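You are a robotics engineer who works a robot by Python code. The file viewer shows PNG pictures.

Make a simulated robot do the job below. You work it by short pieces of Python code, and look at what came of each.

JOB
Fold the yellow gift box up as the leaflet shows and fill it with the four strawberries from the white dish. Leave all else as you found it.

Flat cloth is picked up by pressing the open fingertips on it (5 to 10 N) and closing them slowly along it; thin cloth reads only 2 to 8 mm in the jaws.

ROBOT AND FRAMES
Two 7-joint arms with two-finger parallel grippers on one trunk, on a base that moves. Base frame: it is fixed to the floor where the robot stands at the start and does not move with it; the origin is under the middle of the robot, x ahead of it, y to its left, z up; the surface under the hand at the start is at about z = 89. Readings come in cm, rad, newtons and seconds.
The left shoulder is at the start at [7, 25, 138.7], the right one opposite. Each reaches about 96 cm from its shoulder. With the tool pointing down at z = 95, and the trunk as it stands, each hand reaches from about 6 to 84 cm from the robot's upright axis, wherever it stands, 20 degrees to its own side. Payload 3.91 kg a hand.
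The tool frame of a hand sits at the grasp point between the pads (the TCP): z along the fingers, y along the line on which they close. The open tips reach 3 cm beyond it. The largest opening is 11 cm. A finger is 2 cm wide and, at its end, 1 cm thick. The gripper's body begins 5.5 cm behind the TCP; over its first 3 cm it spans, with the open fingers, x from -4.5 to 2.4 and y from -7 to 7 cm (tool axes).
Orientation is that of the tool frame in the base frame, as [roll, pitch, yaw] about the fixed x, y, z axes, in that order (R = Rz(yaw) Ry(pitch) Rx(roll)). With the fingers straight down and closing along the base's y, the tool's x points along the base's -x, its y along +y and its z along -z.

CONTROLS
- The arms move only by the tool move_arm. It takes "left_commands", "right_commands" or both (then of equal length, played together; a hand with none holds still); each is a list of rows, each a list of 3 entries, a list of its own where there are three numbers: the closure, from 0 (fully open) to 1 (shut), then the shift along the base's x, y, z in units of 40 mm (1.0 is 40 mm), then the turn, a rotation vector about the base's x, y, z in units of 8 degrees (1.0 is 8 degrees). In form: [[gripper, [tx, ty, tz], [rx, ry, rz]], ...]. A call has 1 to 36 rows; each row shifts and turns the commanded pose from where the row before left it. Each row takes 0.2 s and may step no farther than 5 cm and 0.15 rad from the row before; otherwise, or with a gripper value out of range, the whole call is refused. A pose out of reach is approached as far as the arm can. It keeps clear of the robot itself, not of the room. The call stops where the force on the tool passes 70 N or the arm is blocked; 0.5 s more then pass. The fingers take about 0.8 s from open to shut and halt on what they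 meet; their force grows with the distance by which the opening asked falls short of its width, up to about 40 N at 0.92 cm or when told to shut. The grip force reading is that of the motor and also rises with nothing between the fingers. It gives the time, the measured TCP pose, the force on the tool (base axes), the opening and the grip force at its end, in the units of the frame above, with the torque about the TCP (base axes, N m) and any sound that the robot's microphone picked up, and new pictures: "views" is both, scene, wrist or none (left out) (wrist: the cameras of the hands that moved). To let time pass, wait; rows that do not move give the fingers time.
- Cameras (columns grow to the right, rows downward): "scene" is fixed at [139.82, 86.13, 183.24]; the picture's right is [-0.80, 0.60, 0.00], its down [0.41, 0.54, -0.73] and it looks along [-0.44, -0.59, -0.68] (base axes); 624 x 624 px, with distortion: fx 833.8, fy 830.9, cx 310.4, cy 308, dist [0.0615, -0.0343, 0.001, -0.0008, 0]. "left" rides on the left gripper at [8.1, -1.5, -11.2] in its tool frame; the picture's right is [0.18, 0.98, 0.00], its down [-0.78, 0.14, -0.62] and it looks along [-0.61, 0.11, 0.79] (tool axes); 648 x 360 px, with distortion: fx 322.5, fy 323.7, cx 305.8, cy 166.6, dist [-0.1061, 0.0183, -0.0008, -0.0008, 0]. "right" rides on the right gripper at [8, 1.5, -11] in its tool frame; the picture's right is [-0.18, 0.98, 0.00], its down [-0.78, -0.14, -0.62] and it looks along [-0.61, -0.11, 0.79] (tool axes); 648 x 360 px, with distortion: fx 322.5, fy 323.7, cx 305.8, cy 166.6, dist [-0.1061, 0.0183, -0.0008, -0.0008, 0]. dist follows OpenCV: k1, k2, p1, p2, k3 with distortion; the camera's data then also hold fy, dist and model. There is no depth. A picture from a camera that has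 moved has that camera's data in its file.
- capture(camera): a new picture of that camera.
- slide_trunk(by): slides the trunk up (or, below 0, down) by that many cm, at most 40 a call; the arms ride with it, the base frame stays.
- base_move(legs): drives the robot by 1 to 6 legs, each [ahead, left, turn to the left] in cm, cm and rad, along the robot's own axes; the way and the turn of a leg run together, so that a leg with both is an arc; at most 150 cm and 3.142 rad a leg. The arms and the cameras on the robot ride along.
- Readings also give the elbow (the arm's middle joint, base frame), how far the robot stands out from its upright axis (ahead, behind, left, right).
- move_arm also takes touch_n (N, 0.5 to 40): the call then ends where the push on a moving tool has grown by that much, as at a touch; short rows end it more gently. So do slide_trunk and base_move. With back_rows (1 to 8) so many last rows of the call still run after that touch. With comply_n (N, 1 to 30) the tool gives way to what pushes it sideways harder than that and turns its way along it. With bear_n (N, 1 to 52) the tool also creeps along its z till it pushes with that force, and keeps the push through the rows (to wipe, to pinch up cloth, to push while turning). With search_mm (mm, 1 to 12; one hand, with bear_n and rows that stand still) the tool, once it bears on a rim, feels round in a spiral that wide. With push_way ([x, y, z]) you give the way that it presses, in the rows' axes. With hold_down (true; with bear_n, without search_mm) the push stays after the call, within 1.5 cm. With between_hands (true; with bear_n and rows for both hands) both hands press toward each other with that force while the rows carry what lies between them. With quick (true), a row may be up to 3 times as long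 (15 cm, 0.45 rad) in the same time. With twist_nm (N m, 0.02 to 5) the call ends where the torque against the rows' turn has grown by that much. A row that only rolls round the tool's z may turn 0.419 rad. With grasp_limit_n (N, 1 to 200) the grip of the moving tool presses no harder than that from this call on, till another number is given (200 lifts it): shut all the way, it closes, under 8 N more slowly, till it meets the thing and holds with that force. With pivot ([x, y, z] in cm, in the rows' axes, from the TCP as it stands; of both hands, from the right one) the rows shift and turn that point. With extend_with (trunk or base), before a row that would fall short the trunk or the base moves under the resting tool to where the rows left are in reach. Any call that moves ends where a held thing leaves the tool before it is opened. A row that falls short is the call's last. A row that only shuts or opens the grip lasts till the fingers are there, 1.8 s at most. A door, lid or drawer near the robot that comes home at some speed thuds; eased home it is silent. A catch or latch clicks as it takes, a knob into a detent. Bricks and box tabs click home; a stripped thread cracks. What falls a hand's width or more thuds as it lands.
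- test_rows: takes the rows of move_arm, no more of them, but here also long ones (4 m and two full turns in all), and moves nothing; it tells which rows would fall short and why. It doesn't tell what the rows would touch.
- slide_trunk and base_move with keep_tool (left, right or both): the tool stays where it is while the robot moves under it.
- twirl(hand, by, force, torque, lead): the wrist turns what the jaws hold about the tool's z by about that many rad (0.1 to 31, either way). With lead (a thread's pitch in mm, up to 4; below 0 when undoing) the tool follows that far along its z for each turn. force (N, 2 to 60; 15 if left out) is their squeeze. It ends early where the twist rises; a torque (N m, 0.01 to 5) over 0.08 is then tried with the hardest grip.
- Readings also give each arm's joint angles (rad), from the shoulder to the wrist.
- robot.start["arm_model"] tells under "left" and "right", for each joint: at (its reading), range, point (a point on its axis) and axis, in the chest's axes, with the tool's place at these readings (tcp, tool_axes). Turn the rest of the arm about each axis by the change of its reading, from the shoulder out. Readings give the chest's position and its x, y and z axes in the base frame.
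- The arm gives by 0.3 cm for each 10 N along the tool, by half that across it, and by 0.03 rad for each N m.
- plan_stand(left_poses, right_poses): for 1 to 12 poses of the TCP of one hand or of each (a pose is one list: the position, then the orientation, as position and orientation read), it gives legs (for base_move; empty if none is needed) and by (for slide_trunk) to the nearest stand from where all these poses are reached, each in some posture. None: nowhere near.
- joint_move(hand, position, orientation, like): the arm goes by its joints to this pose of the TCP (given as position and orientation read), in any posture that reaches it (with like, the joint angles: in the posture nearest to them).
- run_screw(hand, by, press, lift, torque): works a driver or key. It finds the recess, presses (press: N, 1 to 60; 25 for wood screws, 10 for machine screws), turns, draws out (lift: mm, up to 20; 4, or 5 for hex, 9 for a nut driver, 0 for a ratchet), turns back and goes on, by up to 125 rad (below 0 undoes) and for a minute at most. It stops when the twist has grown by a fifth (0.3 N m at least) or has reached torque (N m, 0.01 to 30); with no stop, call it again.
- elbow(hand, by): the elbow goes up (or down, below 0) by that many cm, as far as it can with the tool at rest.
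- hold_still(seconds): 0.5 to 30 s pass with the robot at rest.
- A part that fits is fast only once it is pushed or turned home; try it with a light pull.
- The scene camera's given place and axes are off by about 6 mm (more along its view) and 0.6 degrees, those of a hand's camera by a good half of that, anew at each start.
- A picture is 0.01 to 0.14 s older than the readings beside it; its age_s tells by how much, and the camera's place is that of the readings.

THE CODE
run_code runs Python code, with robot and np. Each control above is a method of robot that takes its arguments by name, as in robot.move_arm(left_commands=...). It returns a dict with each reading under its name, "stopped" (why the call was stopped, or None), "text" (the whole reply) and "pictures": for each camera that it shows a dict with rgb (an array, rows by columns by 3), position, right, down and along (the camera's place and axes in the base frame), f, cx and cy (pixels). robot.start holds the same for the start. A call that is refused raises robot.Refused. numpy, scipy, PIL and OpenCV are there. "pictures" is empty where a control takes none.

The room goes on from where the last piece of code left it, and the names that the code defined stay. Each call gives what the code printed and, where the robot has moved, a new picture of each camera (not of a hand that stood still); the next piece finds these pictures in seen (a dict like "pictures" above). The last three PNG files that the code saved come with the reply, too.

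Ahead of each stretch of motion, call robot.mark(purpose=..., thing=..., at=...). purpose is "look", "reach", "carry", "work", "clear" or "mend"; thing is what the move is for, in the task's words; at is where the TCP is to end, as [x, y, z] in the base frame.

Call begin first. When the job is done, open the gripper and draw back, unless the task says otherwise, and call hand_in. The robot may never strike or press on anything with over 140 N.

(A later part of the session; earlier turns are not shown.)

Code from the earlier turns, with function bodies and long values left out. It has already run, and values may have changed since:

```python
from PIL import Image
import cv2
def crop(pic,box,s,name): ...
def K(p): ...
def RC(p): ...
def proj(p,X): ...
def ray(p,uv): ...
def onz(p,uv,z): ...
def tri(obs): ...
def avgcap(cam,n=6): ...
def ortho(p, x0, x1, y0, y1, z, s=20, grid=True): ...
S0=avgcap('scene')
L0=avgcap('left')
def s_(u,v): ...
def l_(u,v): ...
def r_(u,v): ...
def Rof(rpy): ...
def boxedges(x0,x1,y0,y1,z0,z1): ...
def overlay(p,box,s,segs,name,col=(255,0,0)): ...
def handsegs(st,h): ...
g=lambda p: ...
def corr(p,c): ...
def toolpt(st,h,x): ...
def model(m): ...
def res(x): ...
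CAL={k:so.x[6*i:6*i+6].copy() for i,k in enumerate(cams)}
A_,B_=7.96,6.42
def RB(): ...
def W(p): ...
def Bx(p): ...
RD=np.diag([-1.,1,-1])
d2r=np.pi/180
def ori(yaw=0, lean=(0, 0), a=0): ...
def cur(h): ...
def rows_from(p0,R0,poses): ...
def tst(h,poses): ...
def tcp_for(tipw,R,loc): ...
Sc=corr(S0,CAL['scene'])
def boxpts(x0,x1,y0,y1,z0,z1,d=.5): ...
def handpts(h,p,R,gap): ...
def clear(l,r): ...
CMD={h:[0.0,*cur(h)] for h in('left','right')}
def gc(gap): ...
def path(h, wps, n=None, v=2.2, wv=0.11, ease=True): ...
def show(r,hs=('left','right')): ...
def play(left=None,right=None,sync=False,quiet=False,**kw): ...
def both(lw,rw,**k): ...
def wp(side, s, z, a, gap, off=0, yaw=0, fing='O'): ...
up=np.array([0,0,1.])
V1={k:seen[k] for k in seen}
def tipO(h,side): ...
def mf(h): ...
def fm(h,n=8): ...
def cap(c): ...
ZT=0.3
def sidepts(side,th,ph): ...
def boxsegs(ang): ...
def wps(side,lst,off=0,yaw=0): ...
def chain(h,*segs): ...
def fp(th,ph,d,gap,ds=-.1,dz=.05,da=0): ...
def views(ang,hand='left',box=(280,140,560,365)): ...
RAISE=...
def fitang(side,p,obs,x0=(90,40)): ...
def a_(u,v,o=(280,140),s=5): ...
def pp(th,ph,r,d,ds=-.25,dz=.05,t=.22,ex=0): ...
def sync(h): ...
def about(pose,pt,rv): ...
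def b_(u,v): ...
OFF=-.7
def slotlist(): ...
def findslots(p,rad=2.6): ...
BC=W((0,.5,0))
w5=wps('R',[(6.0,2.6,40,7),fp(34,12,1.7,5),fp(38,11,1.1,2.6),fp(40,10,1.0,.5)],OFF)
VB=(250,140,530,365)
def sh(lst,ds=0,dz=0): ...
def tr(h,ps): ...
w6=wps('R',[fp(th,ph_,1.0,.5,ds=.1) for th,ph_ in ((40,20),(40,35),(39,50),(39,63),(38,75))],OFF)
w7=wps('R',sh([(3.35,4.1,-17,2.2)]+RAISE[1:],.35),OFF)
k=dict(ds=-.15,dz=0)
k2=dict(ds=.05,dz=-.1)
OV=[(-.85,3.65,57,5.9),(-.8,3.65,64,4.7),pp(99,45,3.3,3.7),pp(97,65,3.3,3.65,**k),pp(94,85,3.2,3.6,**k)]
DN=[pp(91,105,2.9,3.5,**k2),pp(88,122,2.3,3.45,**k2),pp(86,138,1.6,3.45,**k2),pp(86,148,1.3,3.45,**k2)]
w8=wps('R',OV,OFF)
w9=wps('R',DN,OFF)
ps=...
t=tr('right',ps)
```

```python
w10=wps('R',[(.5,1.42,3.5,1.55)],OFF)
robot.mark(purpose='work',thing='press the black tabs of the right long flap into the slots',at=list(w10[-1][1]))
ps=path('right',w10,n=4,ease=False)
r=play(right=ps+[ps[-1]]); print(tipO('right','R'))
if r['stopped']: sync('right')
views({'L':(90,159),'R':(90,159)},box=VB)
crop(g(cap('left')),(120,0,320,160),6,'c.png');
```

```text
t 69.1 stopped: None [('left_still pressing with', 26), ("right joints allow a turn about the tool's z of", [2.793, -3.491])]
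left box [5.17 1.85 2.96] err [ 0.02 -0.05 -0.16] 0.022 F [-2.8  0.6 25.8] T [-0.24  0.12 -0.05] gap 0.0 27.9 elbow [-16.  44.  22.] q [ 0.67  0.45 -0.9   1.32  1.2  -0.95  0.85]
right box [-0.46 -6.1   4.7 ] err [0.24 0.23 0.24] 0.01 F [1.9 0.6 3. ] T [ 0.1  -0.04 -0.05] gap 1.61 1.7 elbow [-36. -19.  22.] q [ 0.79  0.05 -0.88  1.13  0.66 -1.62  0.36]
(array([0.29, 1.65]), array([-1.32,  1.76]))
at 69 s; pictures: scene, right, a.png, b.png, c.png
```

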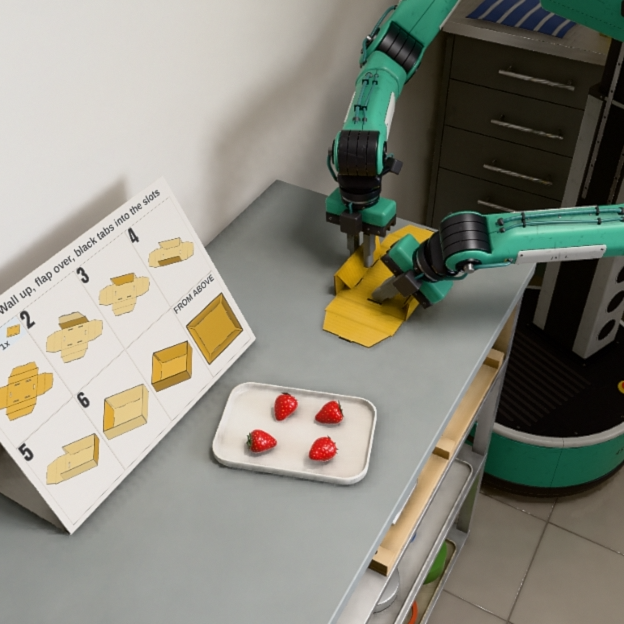

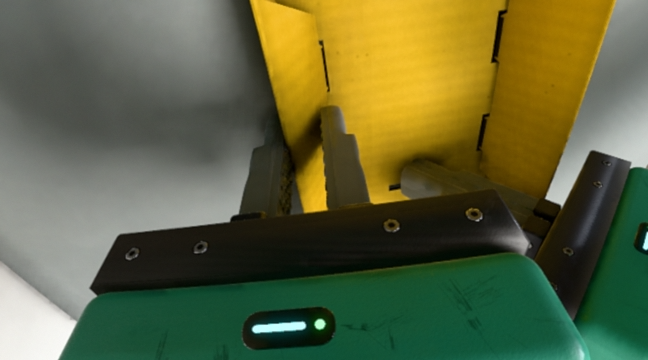

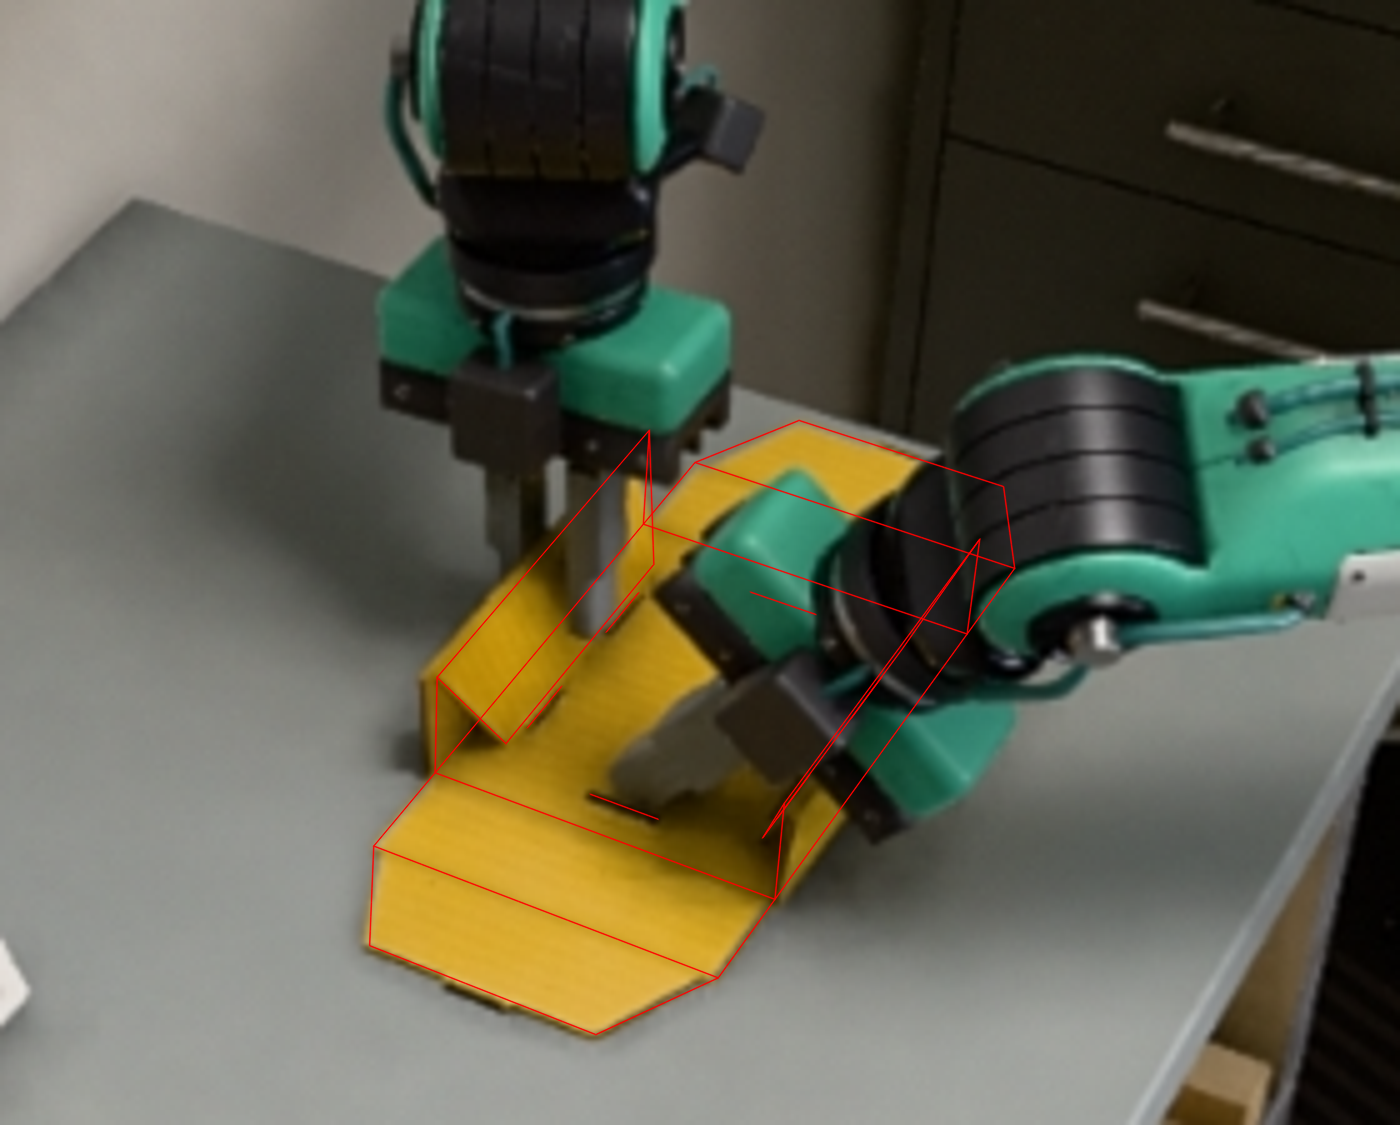

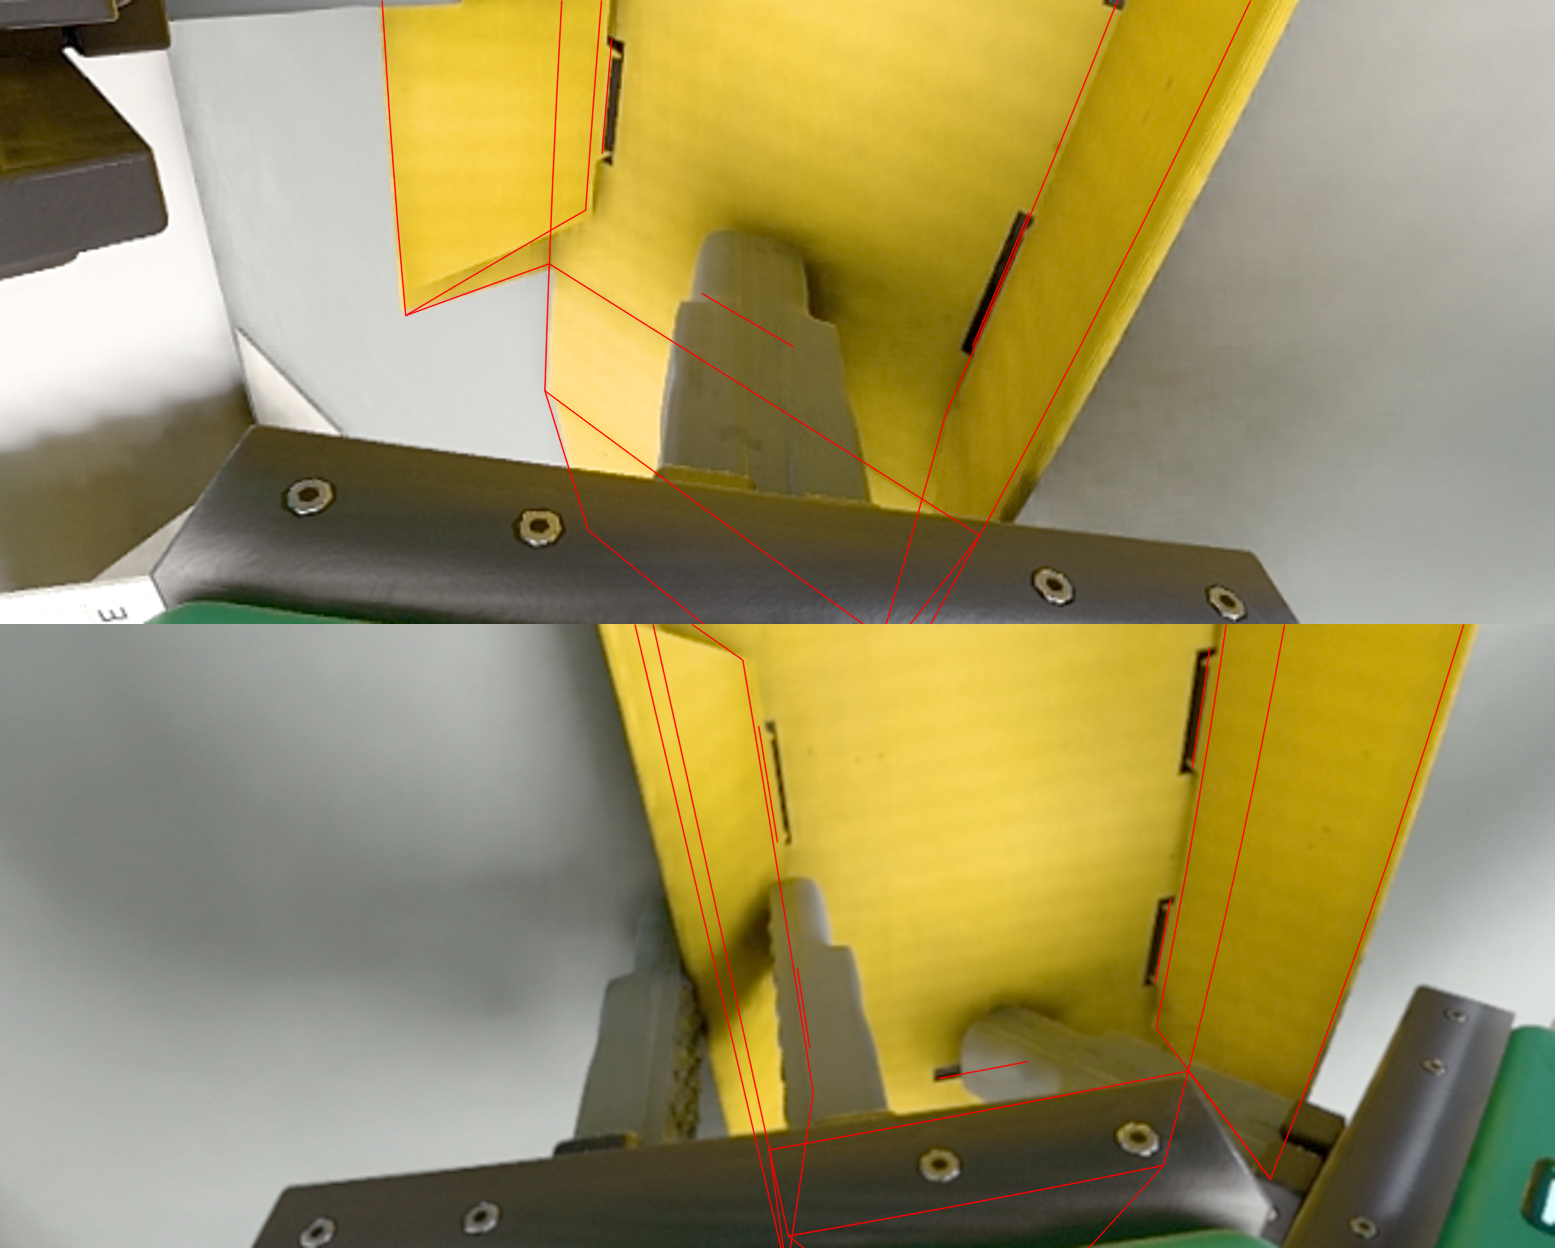

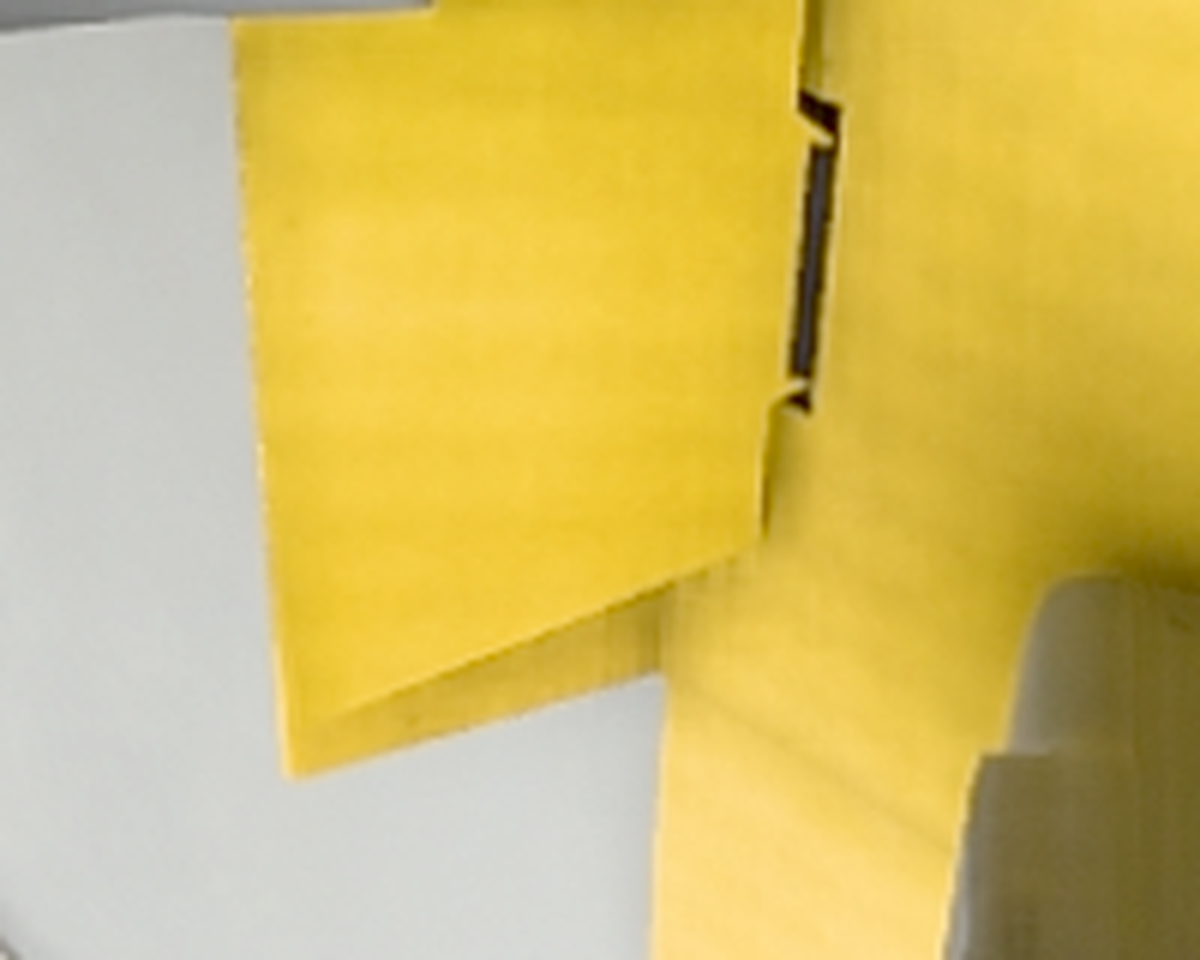

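```python
w10=wps('R',[(.35,1.35,1.5,1.25)],OFF)
robot.mark(purpose='work',thing='press the black tabs of the right long flap into the slots',at=list(w10[-1][1]))
CMD['right'][0]=w10[0][0]
ps=path('right',w10,n=3,ease=False)
r=play(right=ps+[ps[-1]],grasp_limit_n=8); print(tipO('right','R'))
if r['stopped']: sync('right')
views({'L':(90,159),'R':(90,159)},box=VB)
crop(g(cap('left')),(120,0,320,160),6,'c.png');
```

```text
t 70.0 stopped: None [('left_still pressing with', 26), ("right joints allow a turn about the tool's z of", [2.793, -3.491]), ('heard', 'click, click')]
left box [5.16 1.85 2.97] err [ 0.01 -0.05 -0.15] 0.021 F [-1.  -0.1 25.2] T [-0.27  0.01 -0.04] gap 0.0 27.2 elbow [-16.  44.  22.] q [ 0.67  0.45 -0.9   1.32  1.2  -0.95  0.85]
right box [-0.46 -6.06  4.69] err [0.24 0.17 0.32] 0.009 F [-0.6 -0.3  5.6] T [ 0.39 -0.1  -0.04] gap 1.47 10.8 elbow [-36. -19.  23.] q [ 0.79  0.04 -0.9   1.12  0.64 -1.63  0.37]
(array([0.28, 1.67]), array([-1.19,  1.71]))
at 70 s; pictures: scene, a.png, b.png, c.png
```

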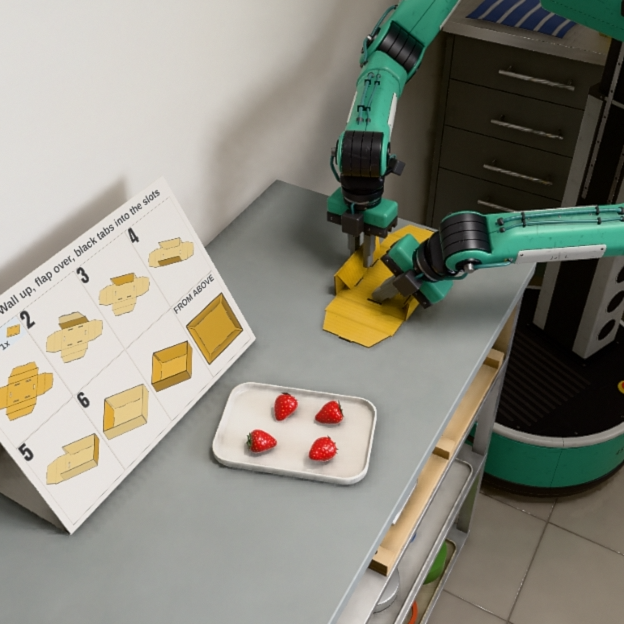

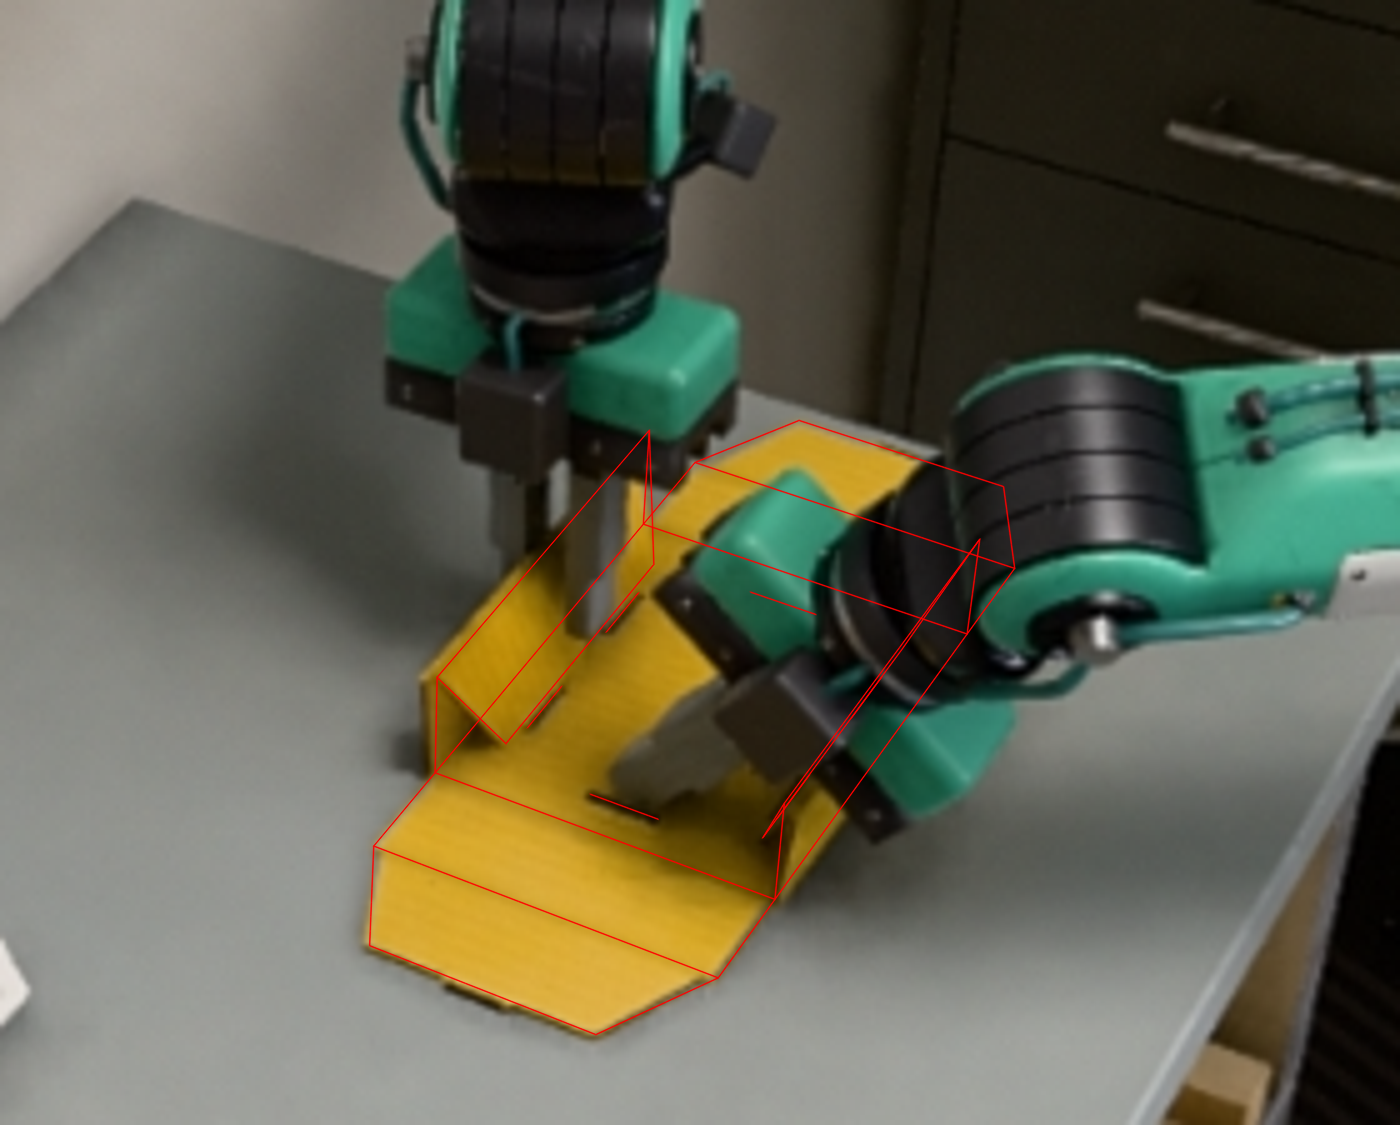

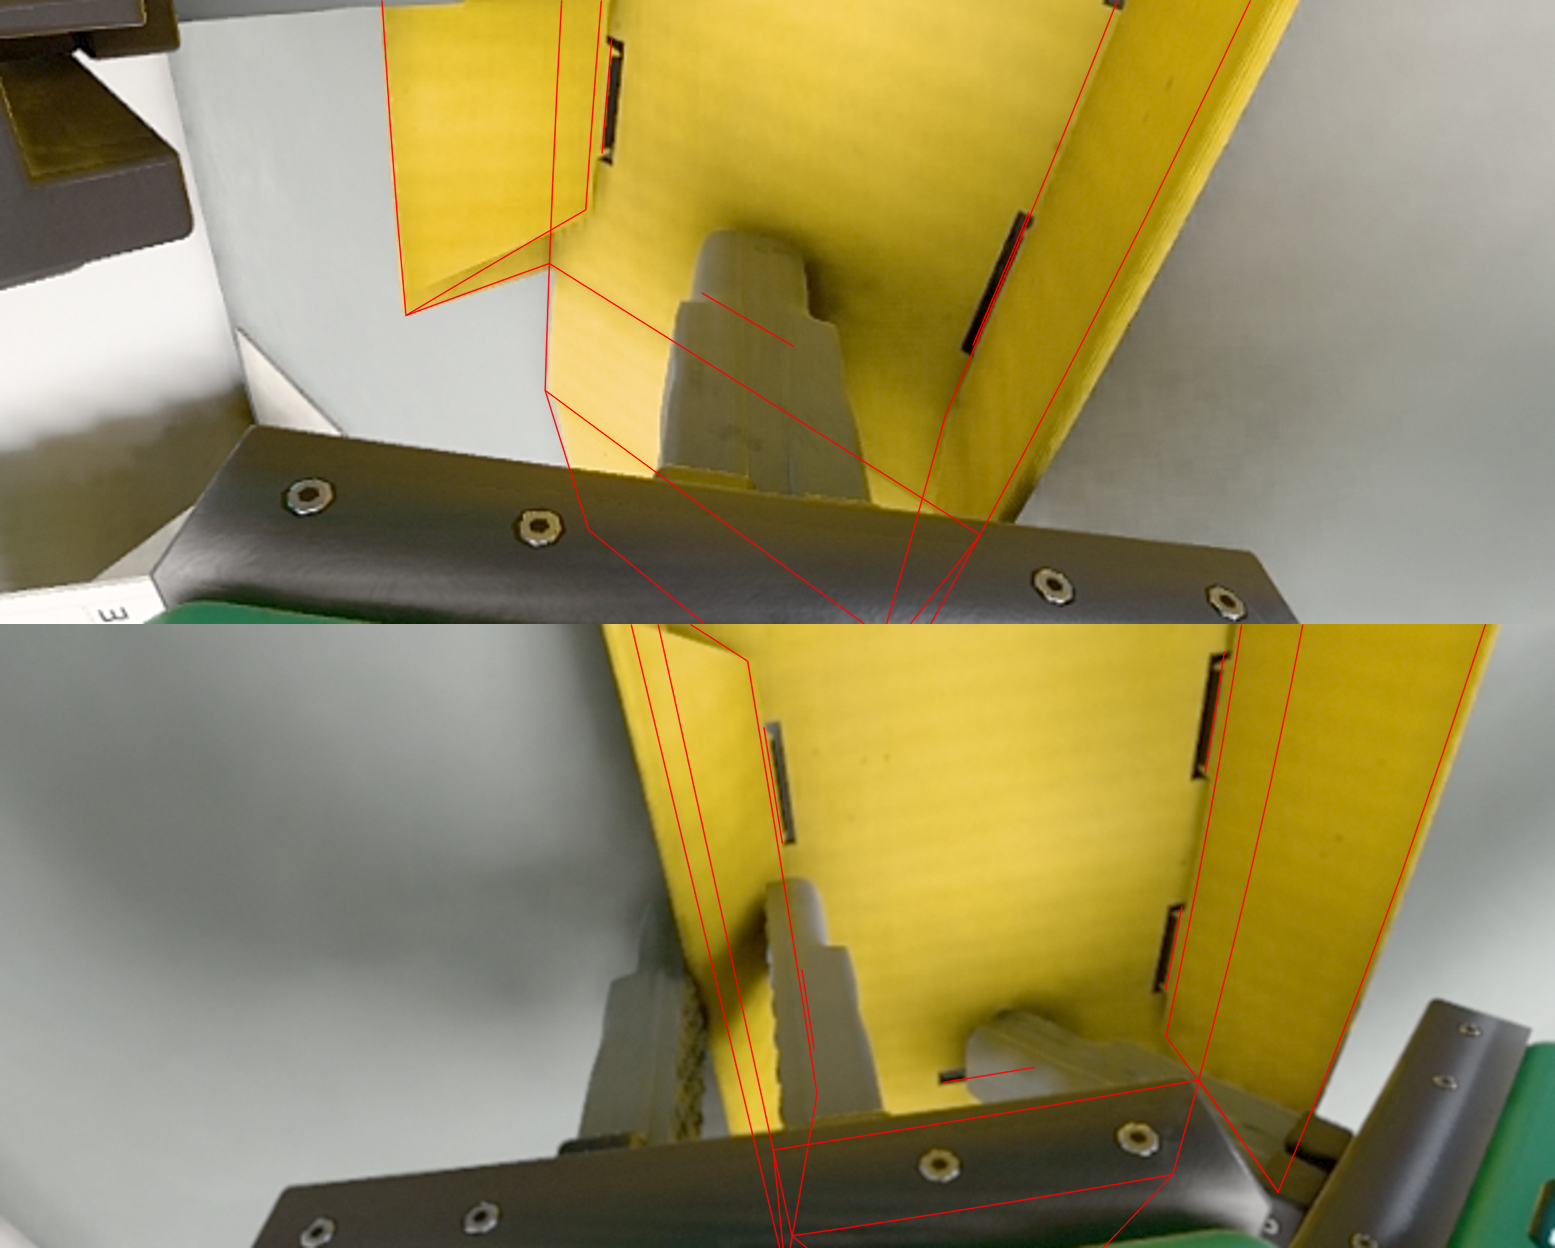

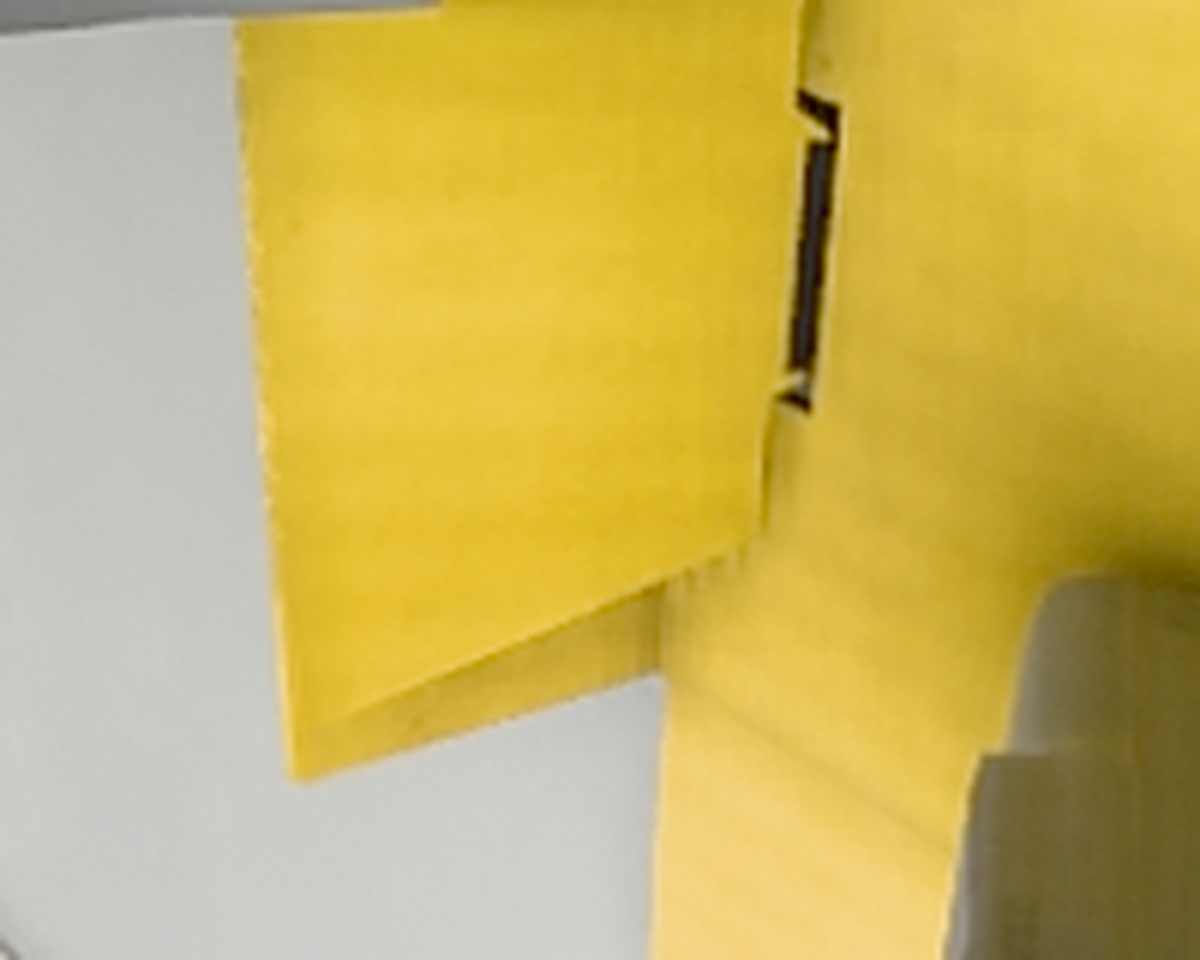

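```python
def orthoB(p,u0,u1,v0,v1,z,s):
    us=np.arange(u1,u0,-1/s); vs=np.arange(v1,v0,-1/s); Uu,Vw=np.meshgrid(us,vs,indexing='ij')
    X=np.stack([Uu,Vw,np.full_like(Uu,z)],-1)@RB().T+BC
    uv=proj(p,X).astype(np.float32)
    c=(X-np.array(p['position']))@RC(p).T; bad=np.hypot(c[...,0],c[...,1])>1.6*c[...,2]; uv[bad]=-100
    im=cv2.remap(p['rgb'],uv[...,0],uv[...,1],cv2.INTER_CUBIC)
    return im
ims=[]
for p in(Sc,corr(L0,CAL['left']),corr(V1['right'],CAL['right']),corr(V1['left'],CAL['left'])):
    im=orthoB(p,-110,130,-40,200,-88.9,3)
    f=lambda u,v:(int((200-v)*3),int((130-u)*3))
    for u in range(-100,131,50):
        for v in range(0,201,50): cv2.drawMarker(im,f(u,v),(0,0,255),0,8,1); cv2.putText(im,f'{u},{v}',f(u+1,v-1),0,.4,(0,80,255),1)
    cv2.rectangle(im,f(-17.5,20.3),f(100,-33.9),(255,0,0),1)
    b=Bx([0,0,0]); cv2.circle(im,f(b[0],b[1]),87,(255,0,255),1); cv2.circle(im,f(8,58),87,(255,0,255),1)
    ims.append(im)
Image.fromarray(np.vstack([np.hstack(ims[:2]),np.hstack(ims[2:])])).save('a.png')
crop(g(S0),(320,250,624,624),3,'b.png');
```

```text
at 70 s; pictures: a.png, b.png
```

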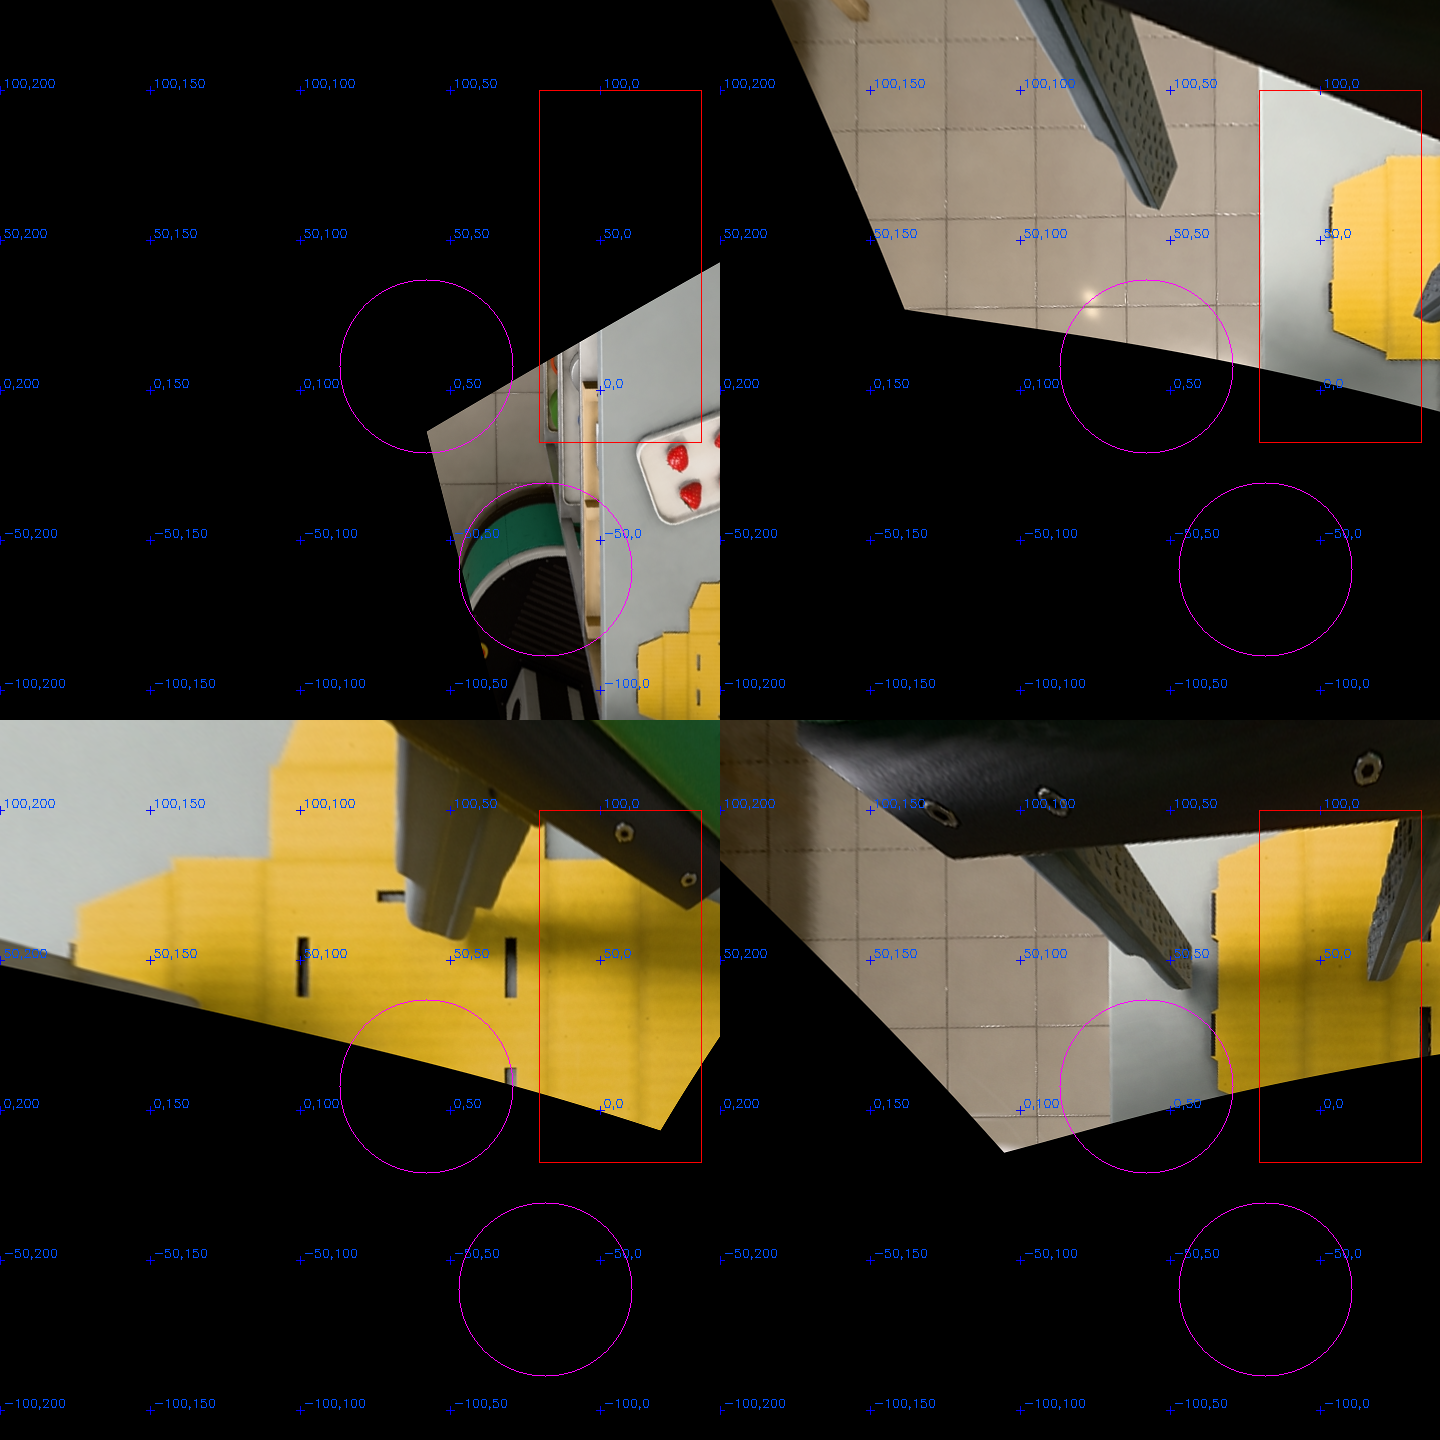

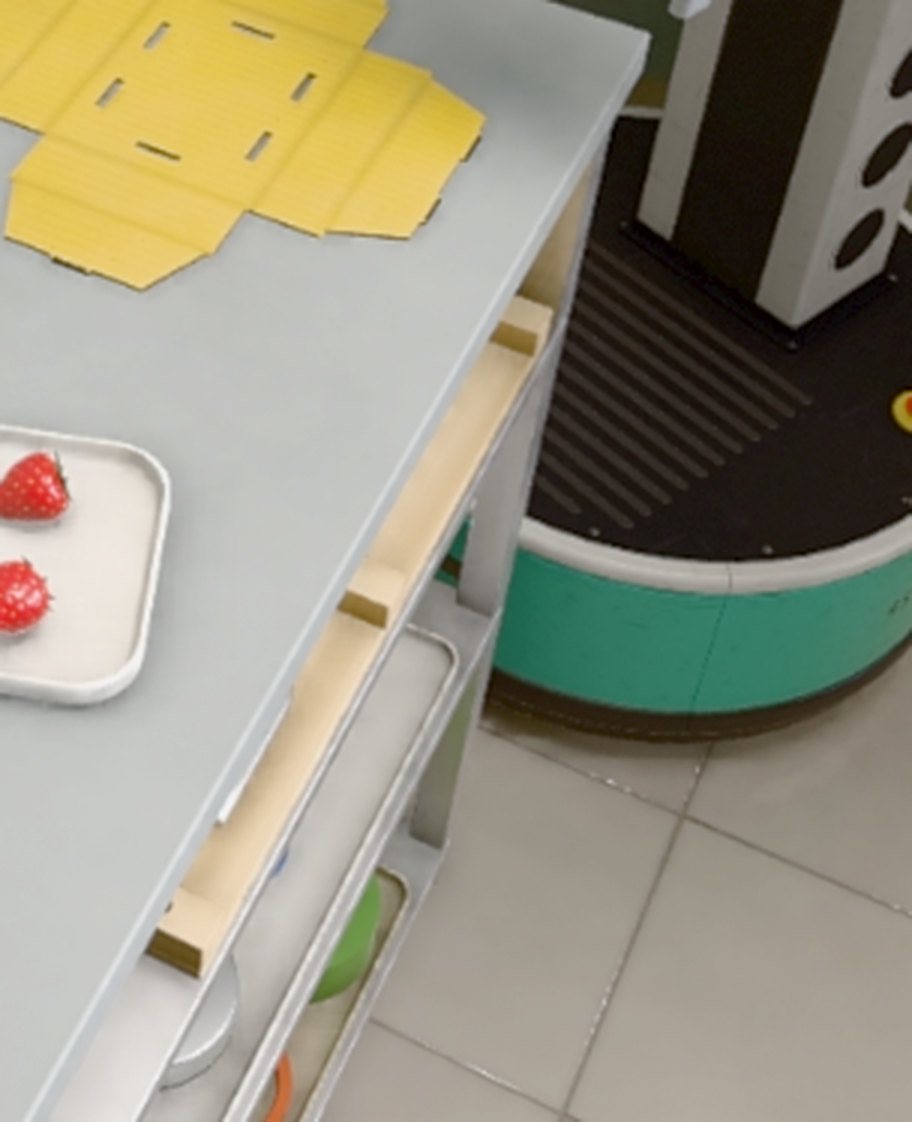

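```python
U=RB()[:,0]; Vv=RB()[:,1]
def oriW(yaw,roll): return Rof([0,0,yaw*d2r])@Rof([-roll*d2r,0,0])@RD   # top leans to the left by roll
sync('left'); g0,p0,R0_=CMD['left']
lw=[(1,p0+up*4.2+Vv*1.5,R0_),(1,np.array([66.5,12,103.5]),oriW(0,38))]
g1,p1,R1=CMD['right']
lp=path('left',lw,n=11)
rp=[tuple(CMD['right'])]*4+path('right',[(g1,p1+up*.4-U*.4,R1),(g1,p1+up*.3-U*2.8,R1)],n=7)
print(min(clear((a[1],a[2],0),(b[1],b[2],1.5)) for a,b in zip(lp,rp)))
robot.mark(purpose='carry',thing='yellow gift box, near flap over the table end',at=list(rp[-1][1]))
r=play(lp,rp); sync('left')
if r['stopped']: sync('right')
g1,p1,R1=CMD['right']
rw=[(gc(3.2),p1+up*.8,R1)],[(gc(3.5),p1+up*5,R1),(gc(8.5),np.array([62.5,-9,102.]),oriW(0,-12))]
rp=chain('right',(rw[0],dict(n=3,ease=False)),(rw[1],dict(v=1.8)))
robot.mark(purpose='clear',thing='yellow gift box',at=list(rp[-1][1]))
r=play(right=rp,grasp_limit_n=200)
BC=W((-2.8,0,0))
print(findslots(cap('scene')))
views({'L':(88,159),'R':(88,159)},box=VB)
print(r['robot x, y, heading'],r['stands out'])
```

```text
2.2758776998213226
t 72.7 stopped: None [("left joints allow a turn about the tool's z of", [3.491, -2.443]), ("right joints allow a turn about the tool's z of", [2.618, -3.665])]
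left box [ 6.29  3.88 13.24] err [-0.02  0.02 -1.36] 0.016 F [ 0.3 -0.5 -0.1] T [0. 0. 0.] gap 0.0 27.7 elbow [-11.  44.  27.] q [ 0.83  0.5  -0.88  1.35  1.44 -1.3   0.55]
right box [-3.31 -6.11  4.74] err [0.19 0.12 0.07] 0.007 F [0.5 0.3 2.8] T [ 0.33 -0.13 -0.15] gap 1.41 9.1 elbow [-38. -21.  21.] q [ 0.74  0.1  -0.92  1.27  0.65 -1.67  0.43]
t 76.1 stopped: None [("right joints allow a turn about the tool's z of", [2.793, -3.84])]
left box [ 6.27  3.9  13.24] err [-0.01  0.02  0.  ] 0.0 F [-0.2  0.1 -0.4] T [0.   0.   0.01] gap 0.0 28.1 elbow [-11.  45.  27.] q [ 0.83  0.5  -0.88  1.35  1.44 -1.3   0.55]
right box [ -5.43 -13.86  13.05] err [ 0.01  0.14 -0.05] 0.011 F [0.2 0.7 0. ] T [ 0.01 -0.02  0.03] gap 8.54 0.1 elbow [-42. -25.  21.] q [ 0.69  0.24 -0.65  1.5   0.75 -1.79  0.69]
{'F': array([ 0.23, -0.22])}
[-0.26, -0.18, -0.004] [71.8, 29.0, 51.7, 41.2]
at 76 s; pictures: scene, right, left, a.png, b.png
```

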